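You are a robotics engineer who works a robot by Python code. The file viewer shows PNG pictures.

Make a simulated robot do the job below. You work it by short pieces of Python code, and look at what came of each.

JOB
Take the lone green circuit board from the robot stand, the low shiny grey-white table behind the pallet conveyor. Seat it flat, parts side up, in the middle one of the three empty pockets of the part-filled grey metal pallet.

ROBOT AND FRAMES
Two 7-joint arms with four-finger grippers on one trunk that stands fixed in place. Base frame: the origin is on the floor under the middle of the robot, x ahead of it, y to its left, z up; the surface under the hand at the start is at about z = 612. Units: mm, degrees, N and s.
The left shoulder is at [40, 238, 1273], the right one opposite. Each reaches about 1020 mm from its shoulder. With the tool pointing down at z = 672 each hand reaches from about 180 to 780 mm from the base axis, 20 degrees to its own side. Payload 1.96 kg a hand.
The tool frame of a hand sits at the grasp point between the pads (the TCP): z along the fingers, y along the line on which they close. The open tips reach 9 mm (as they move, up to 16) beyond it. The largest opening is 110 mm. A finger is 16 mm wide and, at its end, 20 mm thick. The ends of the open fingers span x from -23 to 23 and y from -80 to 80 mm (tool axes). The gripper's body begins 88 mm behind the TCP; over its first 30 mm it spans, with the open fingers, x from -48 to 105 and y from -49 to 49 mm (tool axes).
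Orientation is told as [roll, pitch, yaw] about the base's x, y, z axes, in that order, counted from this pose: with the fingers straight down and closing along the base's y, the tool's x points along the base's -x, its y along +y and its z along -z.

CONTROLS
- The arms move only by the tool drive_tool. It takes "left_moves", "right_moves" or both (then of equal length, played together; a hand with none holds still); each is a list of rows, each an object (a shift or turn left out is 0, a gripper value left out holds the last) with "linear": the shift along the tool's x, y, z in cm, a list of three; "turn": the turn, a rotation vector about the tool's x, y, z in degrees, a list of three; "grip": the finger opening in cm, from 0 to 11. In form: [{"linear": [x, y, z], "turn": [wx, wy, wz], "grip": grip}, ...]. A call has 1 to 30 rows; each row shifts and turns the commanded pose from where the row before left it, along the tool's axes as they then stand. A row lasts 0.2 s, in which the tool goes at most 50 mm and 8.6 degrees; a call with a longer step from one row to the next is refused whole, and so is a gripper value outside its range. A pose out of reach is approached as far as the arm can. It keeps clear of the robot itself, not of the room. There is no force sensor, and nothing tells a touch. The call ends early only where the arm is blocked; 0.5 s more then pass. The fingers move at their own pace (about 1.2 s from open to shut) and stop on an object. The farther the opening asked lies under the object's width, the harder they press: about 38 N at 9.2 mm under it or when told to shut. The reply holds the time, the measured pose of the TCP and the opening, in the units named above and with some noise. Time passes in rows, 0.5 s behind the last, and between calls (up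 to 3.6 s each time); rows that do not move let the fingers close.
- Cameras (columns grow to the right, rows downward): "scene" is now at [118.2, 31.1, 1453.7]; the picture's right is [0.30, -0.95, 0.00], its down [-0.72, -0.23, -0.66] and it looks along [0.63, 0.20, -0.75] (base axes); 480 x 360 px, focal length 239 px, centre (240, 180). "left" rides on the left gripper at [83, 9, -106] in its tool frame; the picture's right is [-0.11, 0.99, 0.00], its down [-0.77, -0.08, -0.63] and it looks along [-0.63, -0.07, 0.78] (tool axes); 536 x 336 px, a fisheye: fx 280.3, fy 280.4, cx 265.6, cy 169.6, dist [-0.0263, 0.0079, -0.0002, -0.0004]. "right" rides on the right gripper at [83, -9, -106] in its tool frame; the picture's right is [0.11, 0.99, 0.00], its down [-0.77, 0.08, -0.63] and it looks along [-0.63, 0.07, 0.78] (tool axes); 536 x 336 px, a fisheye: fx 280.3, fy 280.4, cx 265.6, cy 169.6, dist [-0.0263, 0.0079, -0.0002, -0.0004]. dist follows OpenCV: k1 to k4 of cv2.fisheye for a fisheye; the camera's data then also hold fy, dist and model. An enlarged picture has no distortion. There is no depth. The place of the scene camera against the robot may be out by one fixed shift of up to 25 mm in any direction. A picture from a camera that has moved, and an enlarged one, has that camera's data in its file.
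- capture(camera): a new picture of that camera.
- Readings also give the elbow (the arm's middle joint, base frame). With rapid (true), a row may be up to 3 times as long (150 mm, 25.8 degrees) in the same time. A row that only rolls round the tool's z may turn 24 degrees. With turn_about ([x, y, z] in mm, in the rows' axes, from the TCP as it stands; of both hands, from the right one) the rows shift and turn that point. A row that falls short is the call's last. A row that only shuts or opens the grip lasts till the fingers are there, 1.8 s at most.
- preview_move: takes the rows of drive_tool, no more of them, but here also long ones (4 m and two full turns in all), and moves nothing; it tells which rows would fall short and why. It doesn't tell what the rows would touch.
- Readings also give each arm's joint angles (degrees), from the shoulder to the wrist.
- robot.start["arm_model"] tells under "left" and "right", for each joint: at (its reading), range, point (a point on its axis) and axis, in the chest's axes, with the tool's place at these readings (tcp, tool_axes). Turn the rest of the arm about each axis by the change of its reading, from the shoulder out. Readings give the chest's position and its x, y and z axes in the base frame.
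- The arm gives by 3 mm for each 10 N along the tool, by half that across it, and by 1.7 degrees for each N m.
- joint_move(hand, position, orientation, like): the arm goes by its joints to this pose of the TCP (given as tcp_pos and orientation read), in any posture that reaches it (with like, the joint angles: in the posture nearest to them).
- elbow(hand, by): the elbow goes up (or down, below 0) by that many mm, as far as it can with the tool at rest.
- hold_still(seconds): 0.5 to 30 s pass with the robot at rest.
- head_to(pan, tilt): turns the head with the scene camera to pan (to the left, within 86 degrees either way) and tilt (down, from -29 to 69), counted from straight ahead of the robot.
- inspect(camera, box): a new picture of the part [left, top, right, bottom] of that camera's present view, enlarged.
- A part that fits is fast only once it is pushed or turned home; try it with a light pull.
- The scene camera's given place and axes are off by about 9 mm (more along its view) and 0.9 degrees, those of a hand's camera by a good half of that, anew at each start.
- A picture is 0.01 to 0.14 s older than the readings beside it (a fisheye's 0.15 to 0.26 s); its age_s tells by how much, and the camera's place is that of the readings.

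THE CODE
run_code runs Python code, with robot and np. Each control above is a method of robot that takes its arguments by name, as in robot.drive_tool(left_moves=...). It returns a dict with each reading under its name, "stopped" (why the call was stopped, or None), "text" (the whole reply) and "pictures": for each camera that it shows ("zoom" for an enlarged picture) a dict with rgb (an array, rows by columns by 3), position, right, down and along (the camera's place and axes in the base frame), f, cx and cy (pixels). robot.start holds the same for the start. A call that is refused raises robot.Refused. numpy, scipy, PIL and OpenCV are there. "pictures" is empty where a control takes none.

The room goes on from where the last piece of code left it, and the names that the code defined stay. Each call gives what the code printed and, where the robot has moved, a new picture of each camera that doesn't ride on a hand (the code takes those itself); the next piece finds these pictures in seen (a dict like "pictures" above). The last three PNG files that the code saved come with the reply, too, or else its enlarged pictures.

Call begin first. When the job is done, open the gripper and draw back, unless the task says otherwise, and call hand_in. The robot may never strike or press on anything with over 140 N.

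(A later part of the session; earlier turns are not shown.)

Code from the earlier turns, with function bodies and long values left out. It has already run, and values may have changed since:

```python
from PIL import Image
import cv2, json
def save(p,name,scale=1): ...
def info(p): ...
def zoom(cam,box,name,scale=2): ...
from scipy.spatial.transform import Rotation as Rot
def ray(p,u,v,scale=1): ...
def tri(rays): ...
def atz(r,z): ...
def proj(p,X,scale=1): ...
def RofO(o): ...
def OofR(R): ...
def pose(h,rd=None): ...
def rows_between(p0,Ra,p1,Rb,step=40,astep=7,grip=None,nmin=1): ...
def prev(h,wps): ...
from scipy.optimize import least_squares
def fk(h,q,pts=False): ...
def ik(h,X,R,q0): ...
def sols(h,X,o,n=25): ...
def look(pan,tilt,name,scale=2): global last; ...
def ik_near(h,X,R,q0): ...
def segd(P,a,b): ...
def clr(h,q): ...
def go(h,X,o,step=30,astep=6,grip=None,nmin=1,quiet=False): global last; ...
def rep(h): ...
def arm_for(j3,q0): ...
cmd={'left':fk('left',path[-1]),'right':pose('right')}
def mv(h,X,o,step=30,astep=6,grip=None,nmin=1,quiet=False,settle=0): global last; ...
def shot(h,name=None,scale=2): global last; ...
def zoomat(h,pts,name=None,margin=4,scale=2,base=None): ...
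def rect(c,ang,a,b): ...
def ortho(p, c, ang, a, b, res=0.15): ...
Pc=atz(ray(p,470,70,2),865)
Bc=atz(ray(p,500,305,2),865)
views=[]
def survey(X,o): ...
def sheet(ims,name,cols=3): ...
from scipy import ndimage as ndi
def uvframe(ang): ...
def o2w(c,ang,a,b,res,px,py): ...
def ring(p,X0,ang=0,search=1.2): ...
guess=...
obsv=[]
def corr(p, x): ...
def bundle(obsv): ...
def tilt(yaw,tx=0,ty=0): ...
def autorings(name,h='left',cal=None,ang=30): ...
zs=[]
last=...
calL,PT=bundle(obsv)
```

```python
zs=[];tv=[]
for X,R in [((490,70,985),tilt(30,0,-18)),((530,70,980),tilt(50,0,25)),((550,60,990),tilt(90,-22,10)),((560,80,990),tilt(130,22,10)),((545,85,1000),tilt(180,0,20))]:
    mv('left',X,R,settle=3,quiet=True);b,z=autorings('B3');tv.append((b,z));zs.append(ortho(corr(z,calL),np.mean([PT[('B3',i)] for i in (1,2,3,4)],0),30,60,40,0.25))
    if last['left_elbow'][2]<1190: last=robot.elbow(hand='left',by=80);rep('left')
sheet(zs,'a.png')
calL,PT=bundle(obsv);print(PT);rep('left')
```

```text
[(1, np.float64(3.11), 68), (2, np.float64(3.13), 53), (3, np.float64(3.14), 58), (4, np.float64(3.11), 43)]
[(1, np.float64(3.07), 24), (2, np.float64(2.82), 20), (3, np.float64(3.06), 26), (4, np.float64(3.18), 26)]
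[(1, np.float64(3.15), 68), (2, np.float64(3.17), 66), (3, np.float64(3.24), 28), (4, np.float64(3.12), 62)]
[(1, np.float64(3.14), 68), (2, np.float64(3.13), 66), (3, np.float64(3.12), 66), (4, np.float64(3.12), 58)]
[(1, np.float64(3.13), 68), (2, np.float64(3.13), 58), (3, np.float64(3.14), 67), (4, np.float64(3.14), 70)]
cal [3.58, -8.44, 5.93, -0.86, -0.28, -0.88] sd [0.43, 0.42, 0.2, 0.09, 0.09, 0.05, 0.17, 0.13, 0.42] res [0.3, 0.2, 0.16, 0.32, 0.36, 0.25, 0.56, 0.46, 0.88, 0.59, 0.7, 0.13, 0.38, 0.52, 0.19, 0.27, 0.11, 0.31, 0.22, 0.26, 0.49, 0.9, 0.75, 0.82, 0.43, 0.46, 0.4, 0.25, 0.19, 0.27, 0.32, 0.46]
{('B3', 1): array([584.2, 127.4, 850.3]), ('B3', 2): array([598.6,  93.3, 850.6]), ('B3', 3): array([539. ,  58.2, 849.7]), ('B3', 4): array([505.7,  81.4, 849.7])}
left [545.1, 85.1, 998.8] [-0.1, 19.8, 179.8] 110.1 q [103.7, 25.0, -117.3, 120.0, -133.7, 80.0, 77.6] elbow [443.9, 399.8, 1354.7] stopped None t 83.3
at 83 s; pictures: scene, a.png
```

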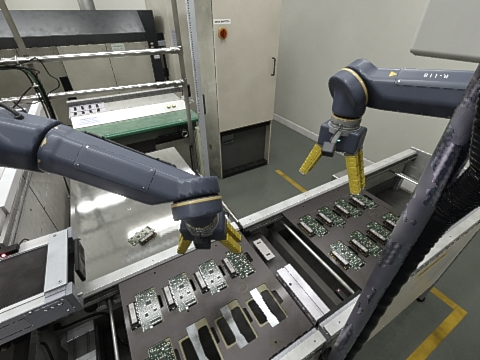

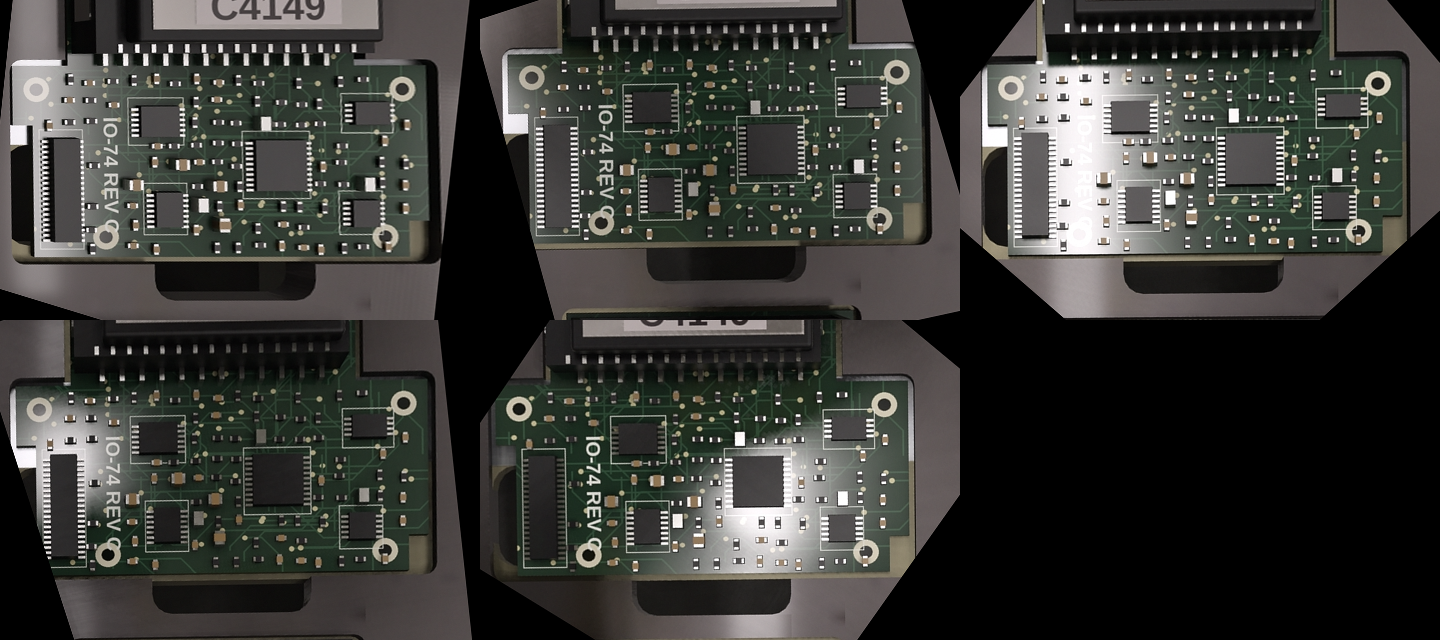

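```python
np.set_printoptions(precision=2,suppress=True,linewidth=170)
cB=np.mean([PT[('B3',i)] for i in (1,2,3,4)],0)
obsv=[o for o in obsv if any(o[0] is v['board'] for v in views)]
for b,z in tv:
    zc=corr(z,calL);out=[]
    for i in (1,2,3,4):
        uv,rr,s=ring(zc,PT[('B3',i)],30,search=3.0) if False else (None,0,0)
        X0=PT[('B3',i)]
        best=None
        for dx,dy in [(0,0),(2,0),(-2,0),(0,2),(0,-2),(2,2),(-2,2),(2,-2),(-2,-2)]:
            c=ring(zc,X0+[dx,dy,0],30,search=1.2)
            if best is None or c[2]>best[2]: best=c
            if best[2]>60: break
        uv,rr,s=best;out.append((i,round(float(rr),2),round(s),(atz(ray(zc,*uv),X0[2])-X0)[:2]))
        if s>48: obsv.append((z,('B3',i),uv))
    print(out)
calL,PT=bundle(obsv);print(PT)
seen_ids=[]
for p,k,uv in obsv:
    if id(p) in seen_ids: continue
    seen_ids.append(id(p));X,R=p['tcp']
    e=[atz(ray(corr(p,calL),*o[2]),PT[o[1]][2])-PT[o[1]] for o in obsv if o[0] is p]
    print(X,OofR(R),'camoff',R.T@(p['position']-X),R.T@p['along'],'mean err',np.mean(e,0)[:2],'spread',np.std(e,0)[:2])
```

```text
[(1, 3.13, 67, array([-0.34, -0.86])), (2, 3.17, 53, array([-0.35, -0.89])), (3, 3.14, 57, array([-0.49, -0.51])), (4, 3.13, 39, array([-0.62, -0.55]))]
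[(1, 3.13, 67, array([-0.94,  2.66])), (2, 3.15, 53, array([-0.95,  2.7 ])), (3, 3.13, 62, array([-0.97,  2.45])), (4, 3.12, 65, array([-0.79,  2.11]))]
[(1, 3.15, 69, array([0.27, 0.76])), (2, 3.17, 67, array([0.03, 0.32])), (3, 2.91, 24, array([ 0.25, -1.66])), (4, 3.13, 63, array([-0.21,  0.42]))]
[(1, 3.14, 68, array([-0.16,  0.48])), (2, 3.14, 66, array([-0.27,  0.31])), (3, 3.13, 65, array([-0.11,  0.24])), (4, 3.12, 59, array([ 0.19, -0.07]))]
[(1, 3.13, 68, array([ 0.04, -0.28])), (2, 3.13, 59, array([-0.04, -0.32])), (3, 3.14, 66, array([-0.2 , -0.42])), (4, 3.14, 70, array([-0.19, -0.61]))]
cal [0.69, -8.79, 6.7, -0.8, 0.23, -0.53] sd [0.37, 0.4, 0.17, 0.09, 0.07, 0.05, 0.12, 0.11, 0.27] res [0.78, 0.68, 0.56, 0.66, 0.88, 0.6, 0.85, 0.71, 0.8, 0.63, 0.83, 0.34, 0.15, 0.23, 0.22, 0.45, 0.26, 0.17, 0.25, 0.32, 0.9, 0.71, 0.74, 0.68, 1.89, 1.94, 1.88, 1.63, 0.27, 0.56, 0.39, 0.54, 0.55, 0.66, 0.53, 0.55, 0.48, 0.42, 0.51]
{('B3', 1): array([584.48, 127.63, 849.07]), ('B3', 2): array([598.77,  93.42, 849.15]), ('B3', 3): array([538.91,  58.31, 848.48]), ('B3', 4): array([505.64,  81.55, 848.71])}
[398.3  22.2 962.9] [ 0.  -0.2 30. ] camoff [  83.97    7.93 -105.19] [-0.63 -0.07  0.78] mean err [ 0.3  -0.58] spread [0.23 0.16]
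[488.6  68.3 969.2] [ 0.   0.  29.9] camoff [  79.7     9.84 -104.8 ] [-0.62 -0.07  0.78] mean err [-0.3  -0.76] spread [0.24 0.13]
[ 489.7   71.3 1001.6] [ -0.2  -0.2 -20.2] camoff [  81.92    9.84 -106.02] [-0.63 -0.07  0.78] mean err [0.78 0.28] spread [0.11 0.19]
[519.5  30.  973.6] [-0.1 -0.2 84.8] camoff [  81.79    8.91 -106.2 ] [-0.63 -0.07  0.78] mean err [ 0.19 -0.11] spread [0.06 0.11]
[ 520.1   81.4 1009.6] [  0.    0.  150.1] camoff [  82.86    9.69 -106.2 ] [-0.63 -0.07  0.78] mean err [ 0.19 -0.09] spread [0.1  0.23]
[500.5  65.9 974.2] [   0.2   -0.3 -155.2] camoff [  81.51    9.43 -107.6 ] [-0.62 -0.07  0.78] mean err [-0.27  0.12] spread [0.03 0.  ]
[428.7  35.1 965.2] [   0.     0.3 -150.2] camoff [  84.01    9.42 -105.76] [-0.63 -0.07  0.78] mean err [-0.59  0.68] spread [0. 0.]
[491.   69.2 985.8] [  0. -18.  30.] camoff [  82.54    9.51 -106.73] [-0.62 -0.07  0.78] mean err [-0.07 -0.75] spread [0.07 0.05]
[529.9  68.8 980.5] [ 0.3 24.8 50. ] camoff [  81.54   10.21 -107.02] [-0.62 -0.07  0.78] mean err [-0.85  1.63] spread [0.08 0.09]
[550.1  59.8 989.3] [22.1  9.8 91.9] camoff [  82.48    9.47 -106.52] [-0.63 -0.07  0.78] mean err [-0.34 -0.22] spread [0.09 0.18]
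[559.6  79.8 990.7] [-22.2   9.9 127.9] camoff [  82.14    8.78 -106.18] [-0.63 -0.07  0.77] mean err [0.23 0.54] spread [0.1  0.09]
[545.1  85.1 998.8] [ -0.1  19.8 179.8] camoff [  82.87    8.67 -106.12] [-0.63 -0.07  0.78] mean err [ 0.2  -0.45] spread [0.06 0.04]
at 83 s; pictures: none, as the robot has not moved
```

```python
def camtool(p,rd,h='left'):
    X,R=pose(h,rd);return R.T@(p['position']-X)
mv('left',(530,70,980),tilt(110,0,0),quiet=True)
mv('left',(530,70,980),tilt(50,0,25))
for i in range(7):
    r=robot.capture(camera='left');p=r['pictures']['left']
    z=zoomat('left',[PT[('B3',i)] for i in (1,2,3,4)],margin=8,base=corr(p,calL));zc=corr(z,calL)
    uv,rr,s=ring(zc,PT[('B3',1)]+[-.5,1,0],30,search=2)
    print(r.get('clock'),p['position'],z['position'],z['age_s'],uv,round(s),(atz(ray(zc,*uv),PT[('B3',1)][2])-PT[('B3',1)])[:2])
    last=robot.hold_still(seconds=0.5);print('   ',last['clock'],last['left_tcp_pos'],last['left_orientation'])
```

```text
left [529.4, 69.6, 979.1] [0.0, 24.9, 49.8] 110.1 err [-0.6 -0.4 -0.9] [ 0.08 -0.06 -0.2 ] elbow [438.6, 427.7, 1307.3] q [96.6, 29.3, -113.3, 98.9, -81.1, 70.4, -92.9] stopped None
None [ 502.1   53.8 1110.3] [ 502.1   53.8 1110.3] 0.22 [300.59 487.46] 24 [-2.09 -0.53]
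    89.4 [529.3, 69.5, 979.1] [0.1, 24.9, 49.9]
None [ 502.1   53.5 1110.2] [ 502.1   53.5 1110.2] 0.229 [304.08 497.44] 66 [-1.36  1.62]
    89.9 [529.3, 69.5, 979.2] [0.1, 24.9, 49.9]
None [ 502.4   51.6 1111.3] [ 502.4   51.6 1111.3] 0.238 [293.49 491.89] 65 [-0.61 -0.45]
    90.4 [529.3, 69.5, 979.2] [0.1, 24.9, 49.9]
None [ 502.4   51.6 1111.3] [ 502.4   51.6 1111.3] 0.247 [293.56 491.61] 65 [-0.64 -0.45]
    90.9 [529.3, 69.5, 979.2] [0.1, 24.9, 49.9]
None [ 502.4   51.6 1111.3] [ 502.4   51.6 1111.3] 0.223 [293.55 491.6 ] 64 [-0.67 -0.45]
    91.4 [529.3, 69.5, 979.2] [0.1, 24.9, 49.9]
None [ 502.4   51.6 1111.2] [ 502.4   51.6 1111.2] 0.232 [293.43 491.64] 66 [-0.68 -0.49]
    91.9 [529.3, 69.5, 979.2] [0.1, 24.9, 49.9]
None [ 502.4   51.6 1111.3] [ 502.4   51.6 1111.3] 0.241 [293.39 491.62] 66 [-0.65 -0.47]
    92.4 [529.3, 69.5, 979.2] [0.1, 24.9, 49.9]
at 92 s; pictures: scene, 134_zoom.png, 137_zoom.png, 140_zoom.png
```

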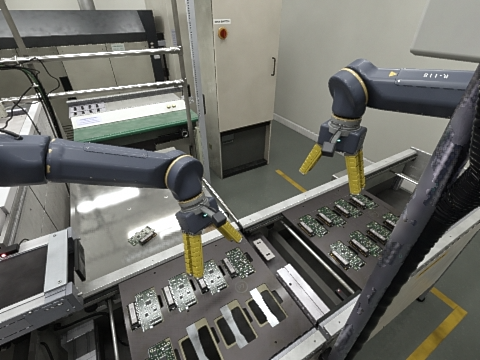

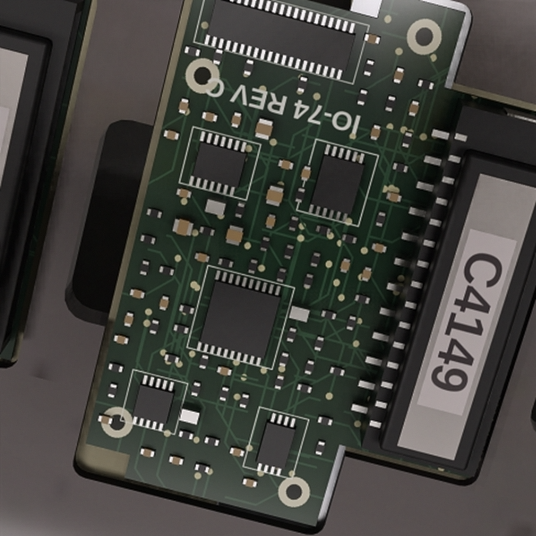

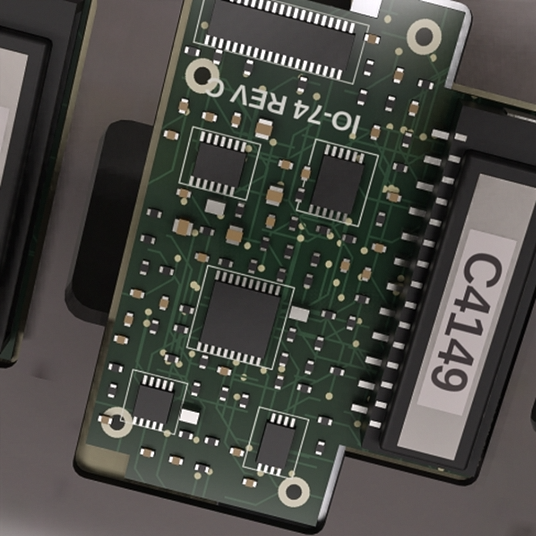

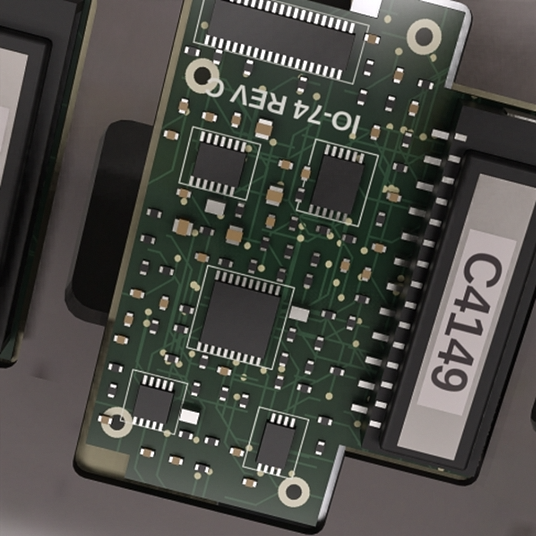

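```python
def rest(t=2.0):
    global last
    last=robot.hold_still(seconds=t);return last
def findring(zc,X0,ang):
    best=None
    for dx,dy in [(0,0),(2,0),(-2,0),(0,2),(0,-2),(2,2),(-2,2),(2,-2),(-2,-2)]:
        c=ring(zc,X0+[dx,dy,0],ang,search=1.2)
        if best is None or c[2]>best[2]: best=c
        if best[2]>52: break
    return best
def autorings(name,h='left',cal=None,ang=30,store=None):
    cal=calL if cal is None else cal;store=obsv if store is None else store
    b=shot(h);pts=[PT[(name,i)] for i in (1,2,3,4)]
    z=zoomat(h,pts,margin=12,base=corr(b,cal))
    if z is None: return b,None
    zc=corr(z,cal);out=[]
    for i in (1,2,3,4):
        uv=proj(zc,PT[(name,i)])[0];ub=proj(corr(b,cal),PT[(name,i)])[0]
        if min(uv)<15 or uv[0]>z['rgb'].shape[1]-15 or uv[1]>z['rgb'].shape[0]-15 or not(6<ub[0]<530 and 6<ub[1]<330): continue
        uv,rr,s=findring(zc,PT[(name,i)],ang);out.append((i,round(float(rr),2),round(s)))
        if s>48 and abs(rr-3.1)<0.17: store.append((z,(name,i),uv))
    print(out);return b,z
obsv=[];views=[];Pc=np.array([420,20,850.])
for X,R in [((530,70,980),tilt(50,0,25)),((490,70,985),tilt(30,0,-18)),((490,70,1000),tilt(-20)),((400,20,950),tilt(30)),((490,70,945),tilt(30)),((520,30,975),tilt(85)),((550,60,990),tilt(90,-22,10)),((560,80,990),tilt(130,22,10)),((545,85,1000),tilt(180,0,20)),((550,95,960),tilt(205)),((430,35,960),tilt(210))]:
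    mv('left',X,R,quiet=True)
    if last['left_elbow'][2]<1230: last=robot.elbow(hand='left',by=80)
    rest();b,z=autorings('B3');views.append({'full':b,'board':z,'pocket':zoomat('left',rect(Pc,30,58,40),base=corr(b,calL))})
calL,PT=bundle(obsv);print(PT);rep('left')
sheet([ortho(corr(v['pocket'],calL),[420,20,PT[('B3',1)][2]],30,60,45,0.25) for v in views if v['pocket']],'b.png')
```

```text
[(1, 3.15, 65), (2, 3.16, 52), (3, 3.16, 61), (4, 3.14, 60)]
[(1, 3.13, 65), (2, 3.16, 52), (3, 3.12, 57), (4, 3.12, 38)]
[(1, 3.12, 58), (2, 3.16, 57), (3, 3.0, 22), (4, 3.14, 67)]
[(1, 3.15, 61), (2, 3.19, 45), (3, 3.15, 57), (4, 3.16, 67)]
[(1, 3.12, 56), (2, 3.16, 54), (3, 3.12, 39), (4, 3.12, 59)]
[(1, 3.13, 67), (2, 3.15, 62), (3, 3.14, 64), (4, 3.14, 70)]
[(1, 3.13, 69), (2, 3.14, 66), (3, 3.01, 21), (4, 3.12, 63)]
[(1, 3.12, 68), (2, 3.13, 66), (3, 3.14, 66), (4, 3.12, 54)]
[(1, 3.13, 67), (2, 3.13, 57), (3, 3.14, 65), (4, 3.14, 56)]
[(1, 3.12, 66), (2, 3.13, 56), (3, 3.15, 66), (4, 3.15, 70)]
cal [-0.69, -2.98, 6.14, 0.15, 0.6, -0.48] sd [0.39, 0.43, 0.23, 0.09, 0.08, 0.04, 0.12, 0.11, 0.26] res [0.26, 0.35, 0.31, 0.63, 0.76, 0.82, 0.59, 1.98, 1.7, 1.33, 0.78, 0.68, 0.59, 0.59, 0.79, 0.52, 1.39, 1.29, 1.44, 1.37, 0.92, 0.77, 0.69, 0.72, 0.57, 0.39, 0.54, 1.48, 1.57, 1.49, 1.49, 0.57, 0.58, 0.77, 0.5]
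{('B3', 1): array([584.82, 128.18, 848.86]), ('B3', 2): array([599.28,  93.73, 849.03]), ('B3', 3): array([539.16,  58.36, 849.03]), ('B3', 4): array([506.02,  81.5 , 849.62])}
left [430.1, 32.3, 960.8] [-0.2, 0.1, -149.8] 110.1 q [93.1, 20.2, -108.0, 121.7, -122.4, 88.3, 106.2] elbow [465.7, 361.8, 1286.0] stopped None t 133.9
at 134 s; pictures: scene, b.png
```

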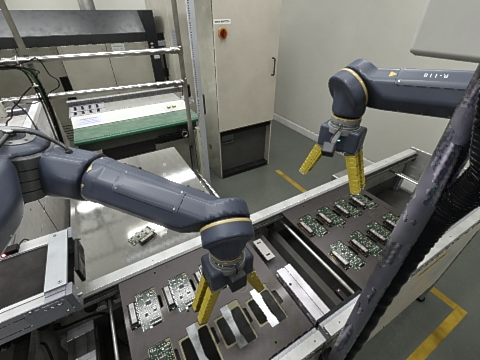

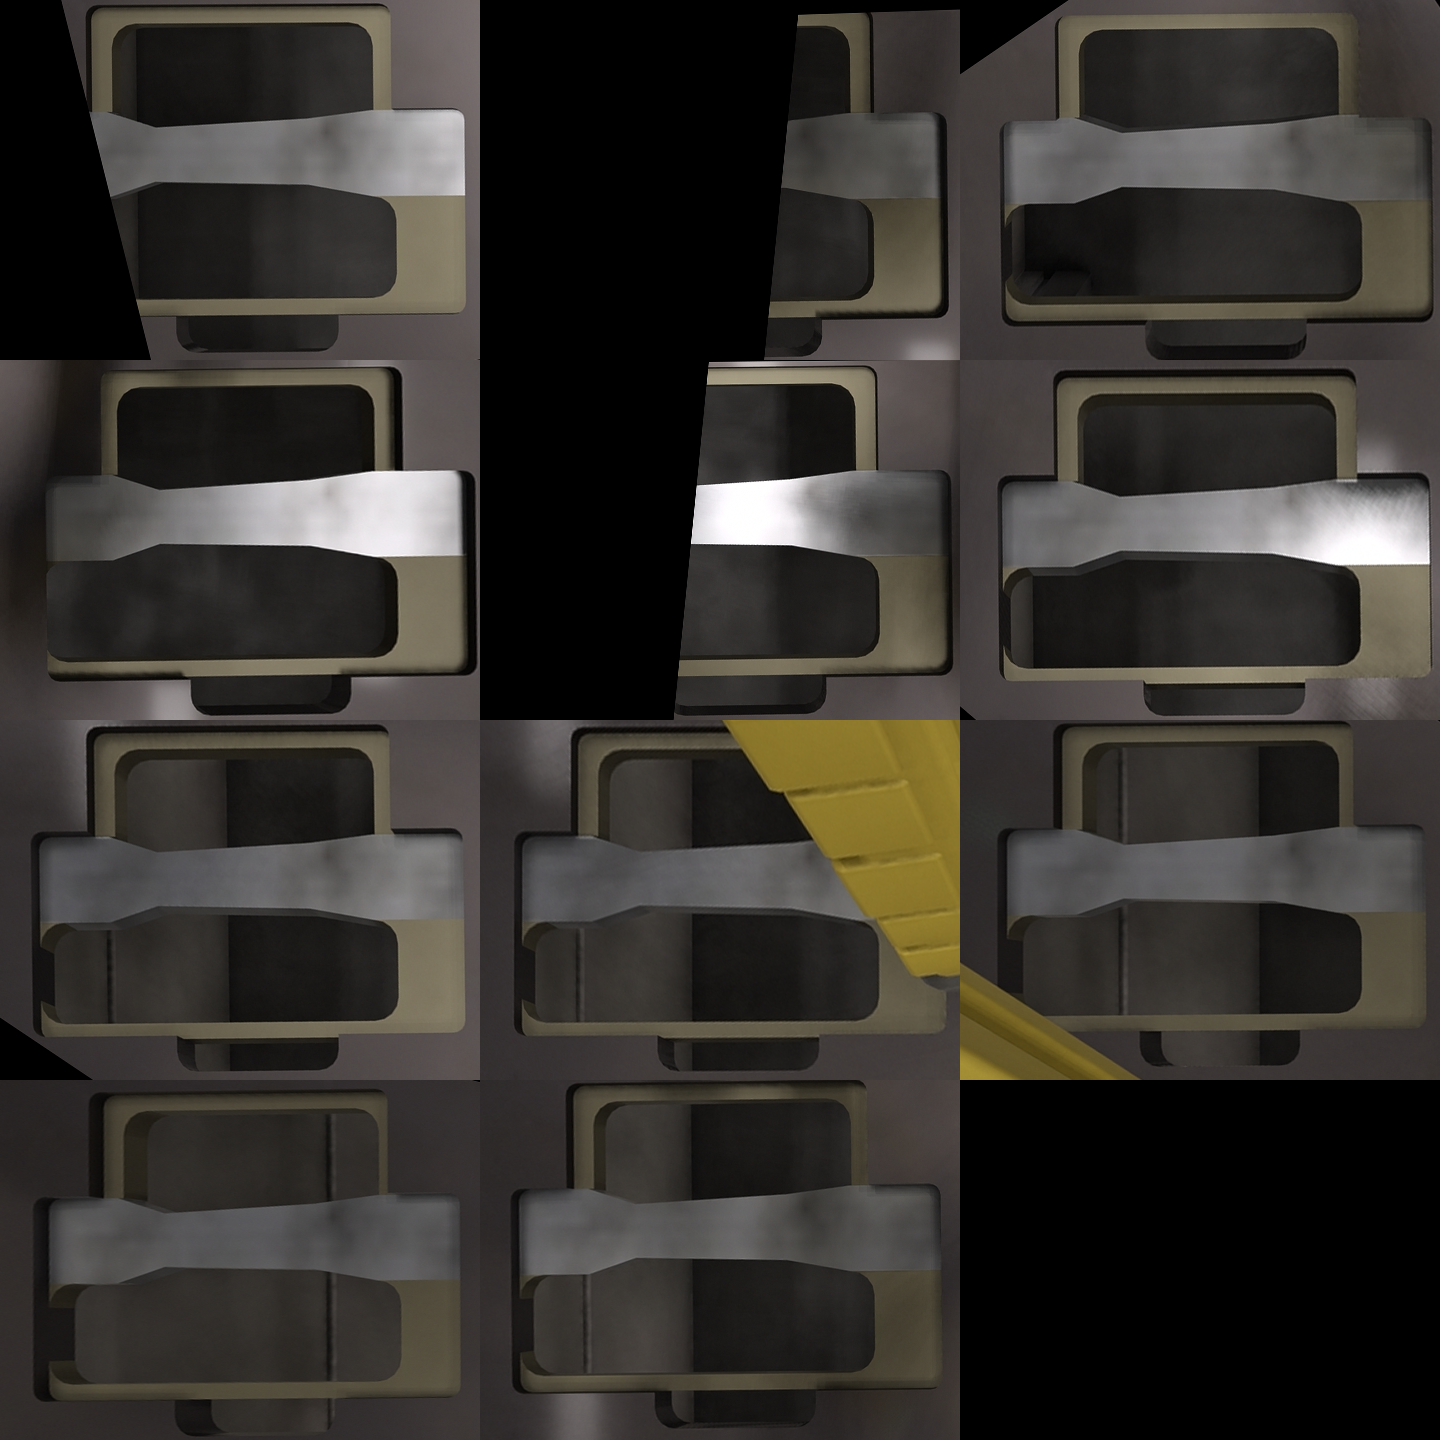

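```python
def orth(M):
    U,S,Vt=np.linalg.svd(M);return U@Vt
MNT={'left':(np.array([83,9,-106.]),orth(np.array([[-0.11,0.99,0],[-0.77,-0.08,-0.63],[-0.63,-0.07,0.78]]).T)),
     'right':(np.array([83,-9,-106.]),orth(np.array([[0.11,0.99,0],[-0.77,0.08,-0.63],[-0.63,0.07,0.78]]).T))}
def setpose(p,XR,h='left'):
    X,R=XR;t,C=MNT[h]
    if 'rep' not in p: p['rep']={k:p[k] for k in('position','right','down','along')}
    p['position']=X+R@t;p['right'],p['down'],p['along']=(R@C).T;p['cmd']=XR;return p
plan=[((530,70,980),tilt(50,0,25)),((490,70,985),tilt(30,0,-18)),((490,70,1000),tilt(-20)),((400,20,950),tilt(30)),((490,70,945),tilt(30)),((520,30,975),tilt(85)),((550,60,990),tilt(90,-22,10)),((560,80,990),tilt(130,22,10)),((545,85,1000),tilt(180,0,20)),((550,95,960),tilt(205)),((430,35,960),tilt(210))]
for v,(X,R) in zip(views,plan):
    for k in v:
        if v[k] is not None: setpose(v[k],(np.array(X,float),R))
    print(v['full']['tcp'][0]-X, v['full']['rep']['position']-v['full']['position'])
calL,PT=bundle(obsv);print(PT)
```

```text
[-0.7 -0.5 -0.8] [-1.15 -0.88  0.15]
[-0.5 -0.2  3.9] [-1.37 -0.15  2.54]
[-0.8 -1.6 -1.2] [ 0.72 -0.54  0.  ]
[-0.6  2.  -0.7] [-0.42  1.51 -0.8 ]
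[-1.  -1.6  1.3] [-2.32 -0.19  1.3 ]
[1.1 0.8 0.2] [ 1.9 -0.6 -0.8]
[-0.3 -1.3  1.1] [ 0.7  -0.5  -0.83]
[-2.2 -0.9  2.1] [-1.24  0.52  0.08]
[-1.1  0.1  0.6] [-0.64  1.1  -0.3 ]
[-0.5 -0.2  1.4] [0.17 0.78 0.4 ]
[ 0.1 -2.7  0.8] [-0.28 -1.01  0.2 ]
cal [-0.6, -3.96, 4.17, -0.06, 0.57, -0.7] sd [0.38, 0.43, 0.23, 0.09, 0.08, 0.04, 0.12, 0.11, 0.26] res [0.47, 0.39, 0.48, 0.58, 0.99, 1.05, 0.87, 0.62, 0.84, 0.52, 0.48, 0.99, 0.58, 0.17, 0.3, 0.63, 0.76, 0.74, 0.59, 1.04, 1.27, 1.24, 1.19, 0.95, 0.99, 0.67, 0.79, 0.26, 0.2, 0.18, 0.2, 0.3, 0.36, 0.55, 0.54]
{('B3', 1): array([585.84, 128.32, 849.16]), ('B3', 2): array([600.54,  93.94, 849.2 ]), ('B3', 3): array([540.33,  57.85, 848.96]), ('B3', 4): array([506.77,  80.9 , 849.66])}
at 134 s; pictures: none, as the robot has not moved
```

```python
def blend(p,h='left',w=(0.5,0.25,0.25)):
    t,C=MNT[h];Xc,Rc=p['cmd'];Xt,Rt=p['tcp'];rp=p['rep']
    Rr=orth(np.stack([rp['right'],rp['down'],rp['along']],1))@C.T;Xr=rp['position']-Rr@t
    X=w[0]*Xc+w[1]*Xt+w[2]*Xr;R=orth(w[0]*Rc+w[1]*Rt+w[2]*Rr)
    p['position']=X+R@t;p['right'],p['down'],p['along']=(R@C).T;p['est']=(X,R);return p
for w in [(0.7,0.15,0.15),(0.34,0.33,0.33),(0.5,0.5,0),(0.5,0,0.5),(0.5,0.25,0.25)]:
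    for v in views:
        for k in v:
            if v[k] is not None: blend(v[k],w=w)
    calL,PT=bundle(obsv)
print(PT, MNT['left'][1]@calL[:3])
H=np.array([PT[('B3',i)] for i in (1,2,3,4)]);print(np.linalg.norm(H[:,None]-H[None],axis=2))
angB=np.degrees(np.arctan2(*(H[0]-H[3])[1::-1]));print(angB)
cB=(H[0]+H[3])/2
for n,i in (('a.png',4),('b.png',5),('c.png',2)):
    save(views[i]['board'],n,2)
```

```text
cal [-0.52, -4.08, 4.71, -0.06, 0.56, -0.58] sd [0.38, 0.43, 0.23, 0.09, 0.08, 0.04, 0.12, 0.11, 0.26] res [0.33, 0.28, 0.36, 0.52, 0.74, 0.8, 0.6, 0.7, 0.79, 0.48, 0.14, 0.57, 0.27, 0.12, 0.18, 0.49, 0.73, 0.73, 0.56, 0.77, 0.95, 0.94, 0.86, 0.78, 0.8, 0.56, 0.62, 0.53, 0.5, 0.46, 0.51, 0.18, 0.26, 0.37, 0.3]
cal [-0.42, -4.23, 5.35, -0.06, 0.55, -0.44] sd [0.38, 0.43, 0.23, 0.09, 0.08, 0.04, 0.12, 0.11, 0.26] res [0.22, 0.27, 0.26, 0.46, 0.48, 0.54, 0.3, 0.8, 0.74, 0.55, 0.3, 0.15, 0.26, 0.08, 0.13, 0.32, 0.88, 0.86, 0.86, 0.85, 0.75, 0.73, 0.63, 0.64, 0.65, 0.61, 0.56, 0.86, 0.89, 0.79, 0.89, 0.17, 0.26, 0.38, 0.08]
cal [-0.27, -4.86, 4.97, -0.17, 0.52, -0.42] sd [0.38, 0.43, 0.23, 0.09, 0.08, 0.04, 0.12, 0.11, 0.26] res [0.27, 0.29, 0.3, 0.52, 0.68, 0.72, 0.63, 0.53, 0.56, 0.56, 0.09, 0.22, 0.22, 0.41, 0.2, 0.62, 0.65, 0.66, 0.59, 0.6, 0.79, 0.77, 0.8, 0.6, 0.69, 0.75, 0.59, 0.58, 0.59, 0.44, 0.61, 0.16, 0.19, 0.19, 0.32]
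cal [-0.65, -3.46, 5.16, 0.05, 0.58, -0.59] sd [0.38, 0.43, 0.23, 0.09, 0.08, 0.04, 0.12, 0.11, 0.26] res [0.25, 0.21, 0.28, 0.51, 0.83, 0.88, 0.51, 1.25, 1.18, 0.7, 0.18, 0.49, 0.12, 0.24, 0.44, 0.35, 0.98, 0.94, 0.82, 1.0, 0.81, 0.84, 0.59, 0.82, 0.76, 0.5, 0.63, 0.86, 0.86, 0.83, 0.84, 0.38, 0.44, 0.49, 0.14]
cal [-0.46, -4.16, 5.06, -0.06, 0.55, -0.51] sd [0.38, 0.43, 0.23, 0.09, 0.08, 0.04, 0.12, 0.11, 0.26] res [0.26, 0.25, 0.29, 0.48, 0.58, 0.65, 0.43, 0.76, 0.76, 0.5, 0.11, 0.3, 0.17, 0.09, 0.13, 0.39, 0.79, 0.79, 0.7, 0.76, 0.8, 0.8, 0.7, 0.69, 0.7, 0.56, 0.56, 0.72, 0.72, 0.64, 0.72, 0.14, 0.24, 0.34, 0.15]
{('B3', 1): array([585.3 , 127.93, 849.32]), ('B3', 2): array([599.81,  93.52, 849.42]), ('B3', 3): array([539.65,  57.97, 849.24]), ('B3', 4): array([506.25,  81.03, 849.76])} [ 0.09 -0.47  6.56]
[[ 0.   37.35 83.54 91.92]
 [37.35  0.   69.88 94.39]
 [83.54 69.88  0.   40.59]
 [91.92 94.39 40.59  0.  ]]
30.683228772249894
at 134 s; pictures: a.png, b.png, c.png
```

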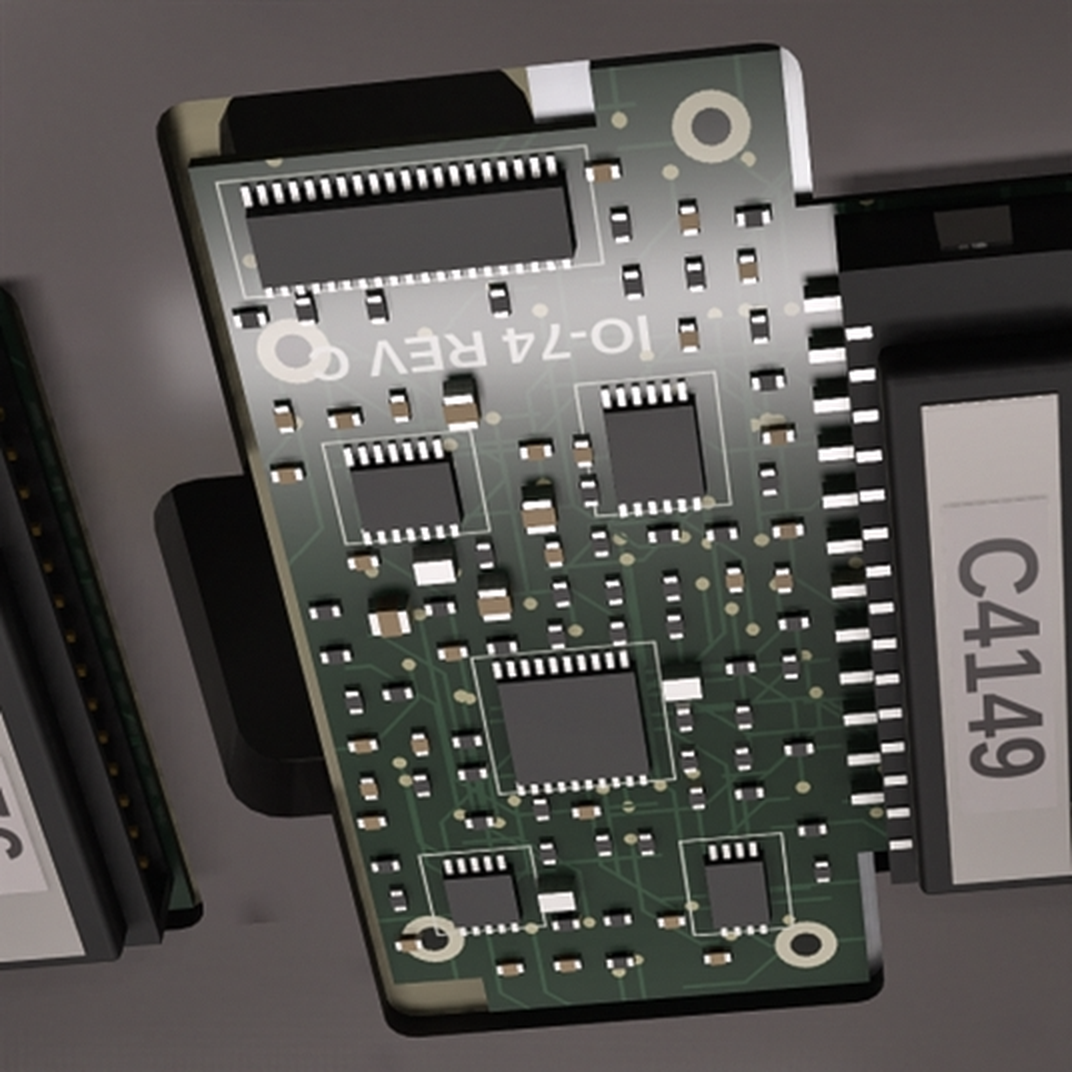

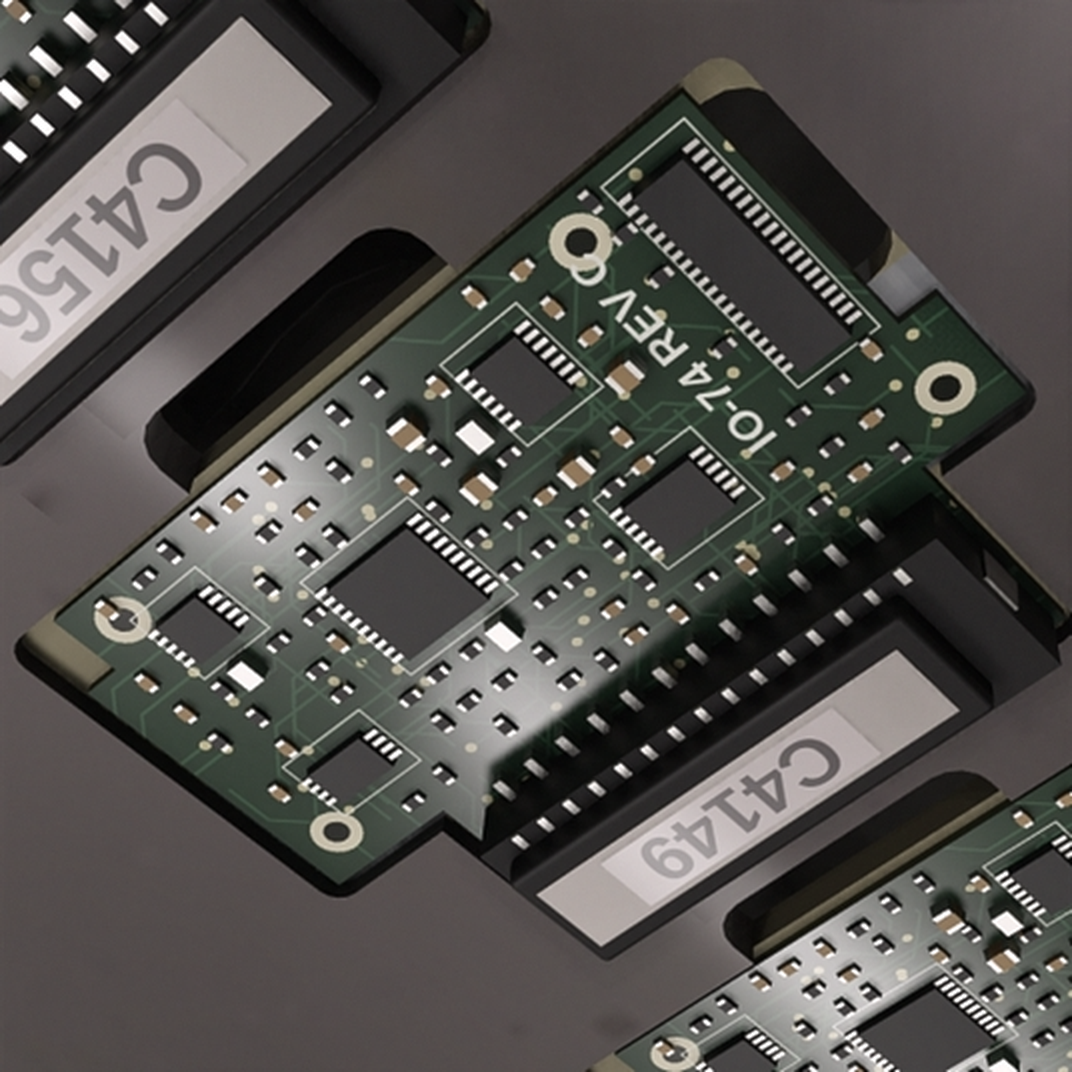

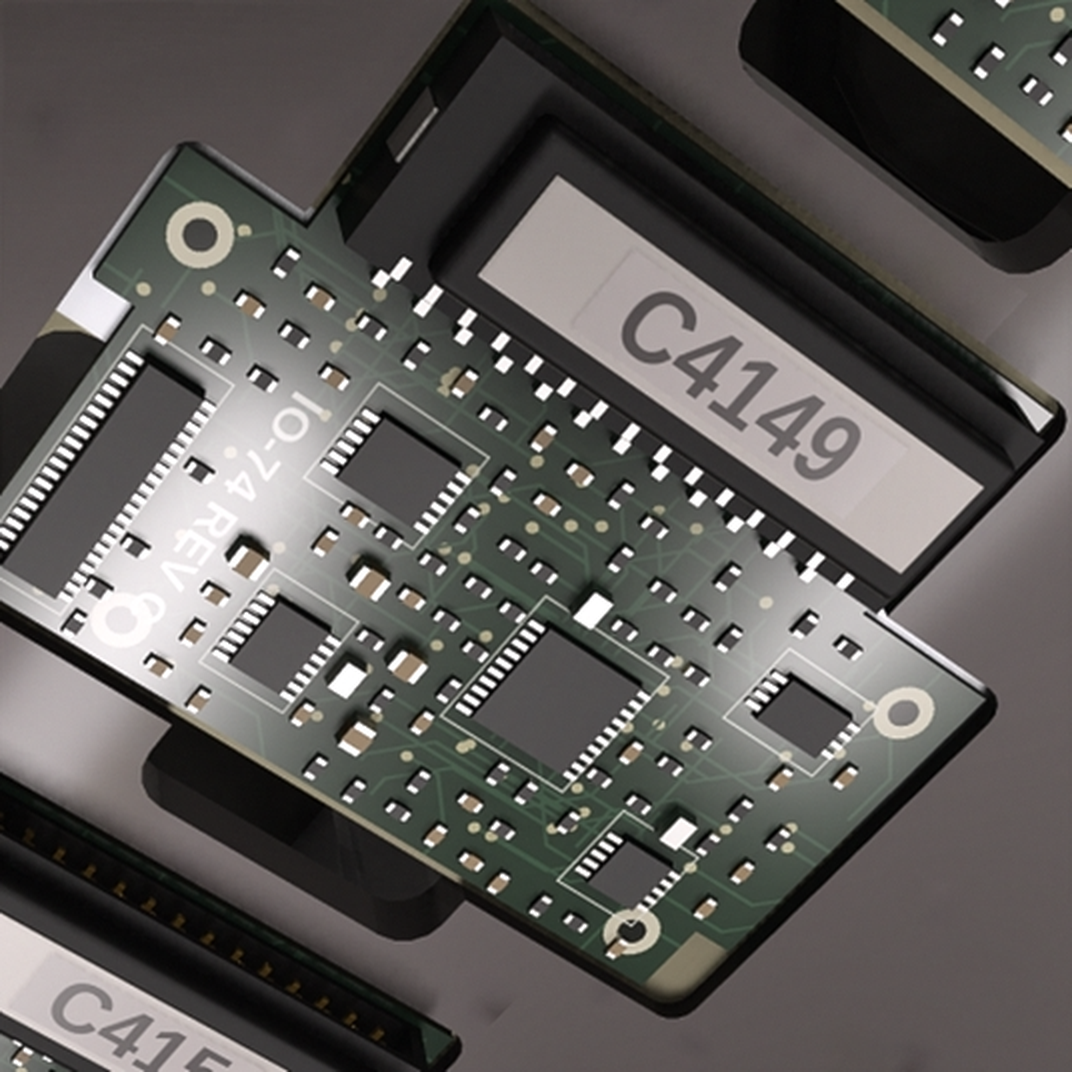

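```python
uB,vB=uvframe(angB);FB=np.stack([uB,vB,[0,0,1]],1)
HB=(H-cB)@FB;HB[:,2]=0;print(HB)
def snap(p,obs_pts):
    # small rigid refinement (translation + weak rotation) of a calibrated picture so that known points match
    def f(x):
        q=corr(p,x);return np.r_[np.concatenate([np.cross(X-ray(q,*uv)[0],ray(q,*uv)[1]) for X,uv in obs_pts])/0.05,x[:3]/1.0,x[3:]/0.15]
    return corr(p,least_squares(f,np.zeros(6)).x)
SV={}
for i,v in enumerate(views):
    if v['board'] is None: continue
    op=[(cB+FB@HB[o[1][1]-1],o[2]) for o in obsv if o[0] is v['board']]
    if len(op)>=3: SV[i]=snap(corr(v['board'],calL),op)
def triB(**k):
    X,e=tri([ray(SV[{'a':4,'b':5,'c':2}[n]],*uv,2) for n,uv in k.items()]);return (X-cB)@FB,np.round(e,2)
print('labA',triB(a=(921,405),b=(900,650),c=(479,275)))
print('labB',triB(a=(1058,392),b=(958,707),c=(558,176)))
print('labC',triB(a=(952,884),b=(537,889),c=(902,573)))
print('labD',triB(b=(602,945),c=(982,484)))
print('body in',triB(a=(839,270),b=(935,537),c=(347,243)))
print('body out',triB(b=(1060,661),c=(503,33)))
print('cap',triB(b=(895,600),c=(432,265),a=(882,372)))
print('cap out',triB(b=(992,707),c=(550,120)))
print('pin',triB(a=(858,333),b=(903,576),c=(400,268)))
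print('white cap',triB(a=(683,688),b=(504,636),c=(595,609)))
print('chip',triB(a=(648,773),b=(400,661),c=(640,693)))
def grid(im,a,b,res,st=10):
    im=im.copy()
    for x in np.arange(-np.floor(a/st)*st,a,st):
        X=int(round((x+a)/res));cv2.line(im,(X,0),(X,12),(255,255,0),1);cv2.putText(im,str(int(x)),(X+2,24),0,0.45,(255,255,0),1)
    for y in np.arange(-np.floor(b/st)*st,b,st):
        Y=int(round((b-y)/res));cv2.line(im,(0,Y),(12,Y),(255,255,0),1);cv2.putText(im,str(int(y)),(14,Y+4),0,0.45,(255,255,0),1)
    return im
Image.fromarray(grid(ortho(SV[2],cB,angB,60,48,0.1),60,48,0.1)).save('a.png')
Image.fromarray(grid(ortho(SV[9],cB,angB,60,48,0.1),60,48,0.1)).save('b.png')
```

```text
[[ 45.96   0.     0.  ]
 [ 40.88 -37.     0.  ]
 [-29.   -36.88   0.  ]
 [-45.96   0.     0.  ]]
labA (array([-27.03,  14.72,  13.99]), array([0.1 , 0.22, 0.25]))
labB (array([-26.65,  25.37,  13.26]), array([0.16, 0.23, 0.2 ]))
labC (array([26.06, 14.55, 13.21]), array([0.27, 0.5 , 0.23]))
labD (array([25.71, 25.43, 13.5 ]), array([0.02, 0.02]))
body in (array([-36.74,   9.12,   8.42]), array([0.04, 0.08, 0.1 ]))
body out (array([-36.77,  31.07,   7.96]), array([0.1, 0.1]))
cap (array([-29.06,  11.9 ,  10.29]), array([0.4 , 0.58, 0.82]))
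cap out (array([-29.53,  28.33,  12.19]), array([0.3, 0.3]))
pin (array([-31.55,  10.19,   9.49]), array([0.09, 0.09, 0.05]))
white cap (array([ 9.71, -8.32,  1.94]), array([0.06, 0.12, 0.1 ]))
chip (array([ 20.86, -13.15,   0.98]), array([0.35, 0.37, 0.26]))
at 134 s; pictures: a.png, b.png
```

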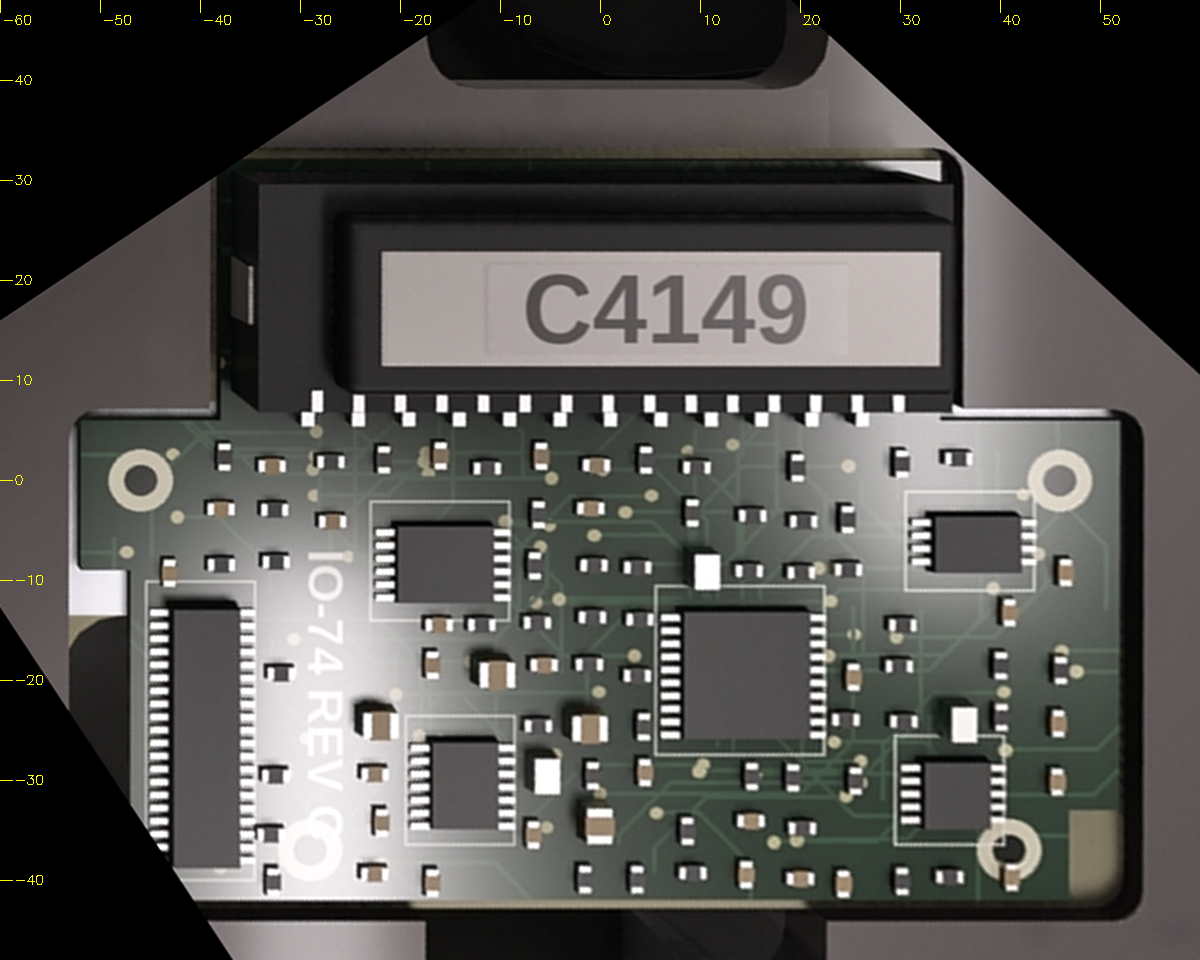

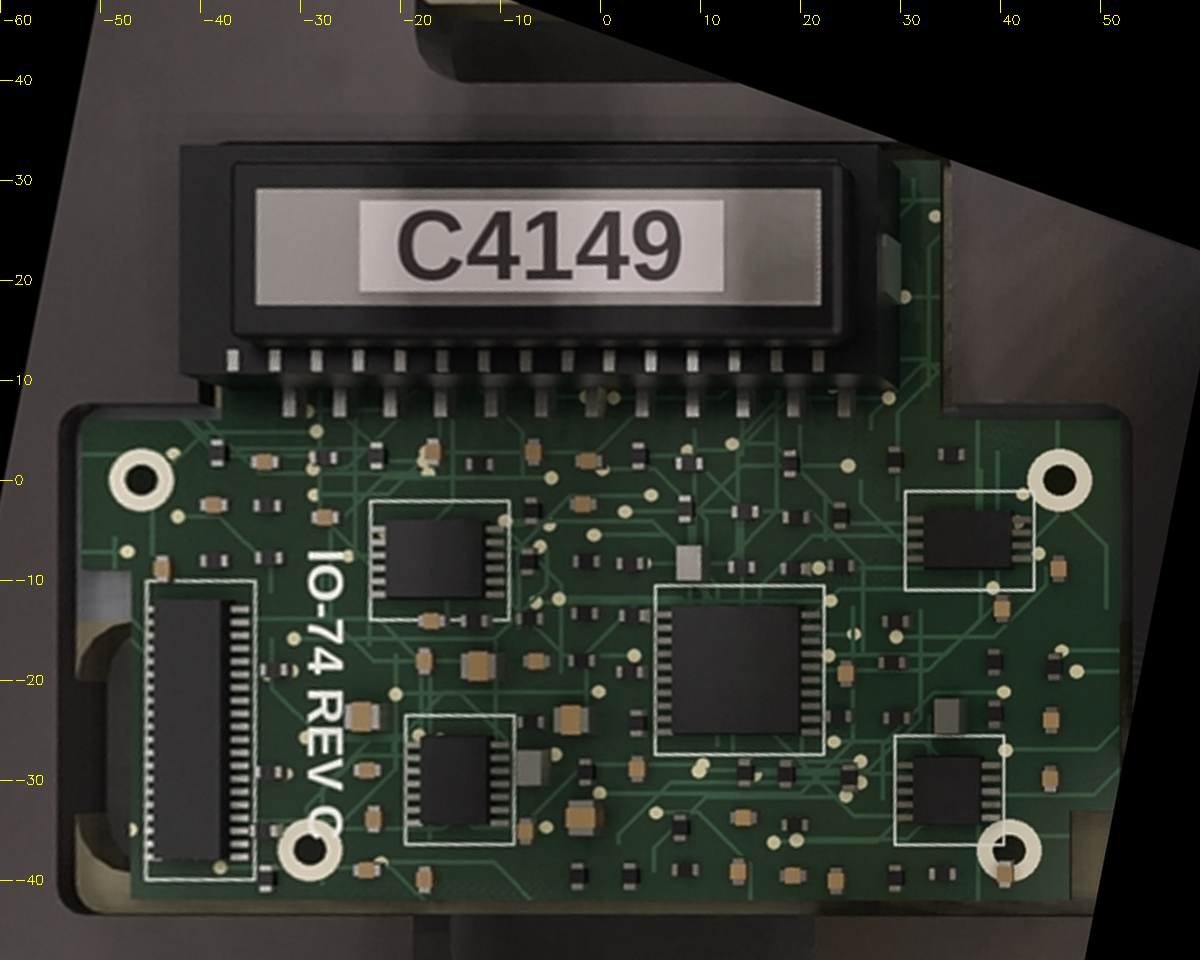

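```python
HB=np.array([[46,0,0],[41,-37,0],[-29,-37,0],[-46,0,0.]])
q=np.array(last['right_joint angles'])
for dy in (-90,-90):
    q=np.array(last['right_joint angles']);q2=q.copy();q2[6]-=dy
    X=np.array([655,-228,1125.]);yaw=last['right_orientation'][2]+dy
    last=robot.joint_move(hand='right',position=X.tolist(),orientation=[0,0,float((yaw+180)%360-180)],like=q2.tolist());rep('right');print(clr('right',last['right_joint angles']))
    cmd['right']=(X,RofO((0,0,yaw)))
    if clr('right',last['right_joint angles'])[0]<130: raise RuntimeError('close')
mv('right',(650,-215,1040),(0,0,135),step=20);print(clr('right',last['right_joint angles']))
mv('left',(440,40,960),(0,0,135),grip=2.2);rest()
b=shot('right','a.png')
z=zoomat('right',rect([440,40,945],0,35,35)+rect([440,40,1000],0,35,35),'b.png')
b=shot('left','c.png')
```

```text
right [655.3, -227.3, 1125.6] [-0.2, -0.1, -132.1] 110.0 q [105.7, 35.2, -104.0, 86.5, -109.4, 104.2, -31.5] elbow [407.7, -468.2, 1370.2] stopped None t 136.4
(167, 195)
right [654.8, -227.5, 1125.6] [0.1, 0.0, 137.6] 110.0 q [105.5, 35.3, -103.5, 86.7, -110.0, 104.6, 58.8] elbow [409.1, -469.4, 1367.3] stopped None t 139.1
(168, 196)
right [649.5, -216.3, 1042.0] [0.2, -0.1, 135.3] 110.0 err [-0.5 -1.3  2. ] [-0.07  0.21  0.3 ] elbow [418.0, -466.2, 1317.8] q [97.6, 35.0, -103.1, 88.9, -113.4, 98.1, 67.4] stopped None
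(164, 214)
left [439.3, 40.6, 959.7] [-0.2, -0.2, 134.8] 23.0 err [-0.7  0.6 -0.3] [ 0.28 -0.   -0.2 ] elbow [466.9, 347.8, 1341.5] q [101.1, 18.0, -117.9, 120.7, -114.3, 75.5, 34.5] stopped None
at 146 s; pictures: scene, a.png, b.png, c.png
```

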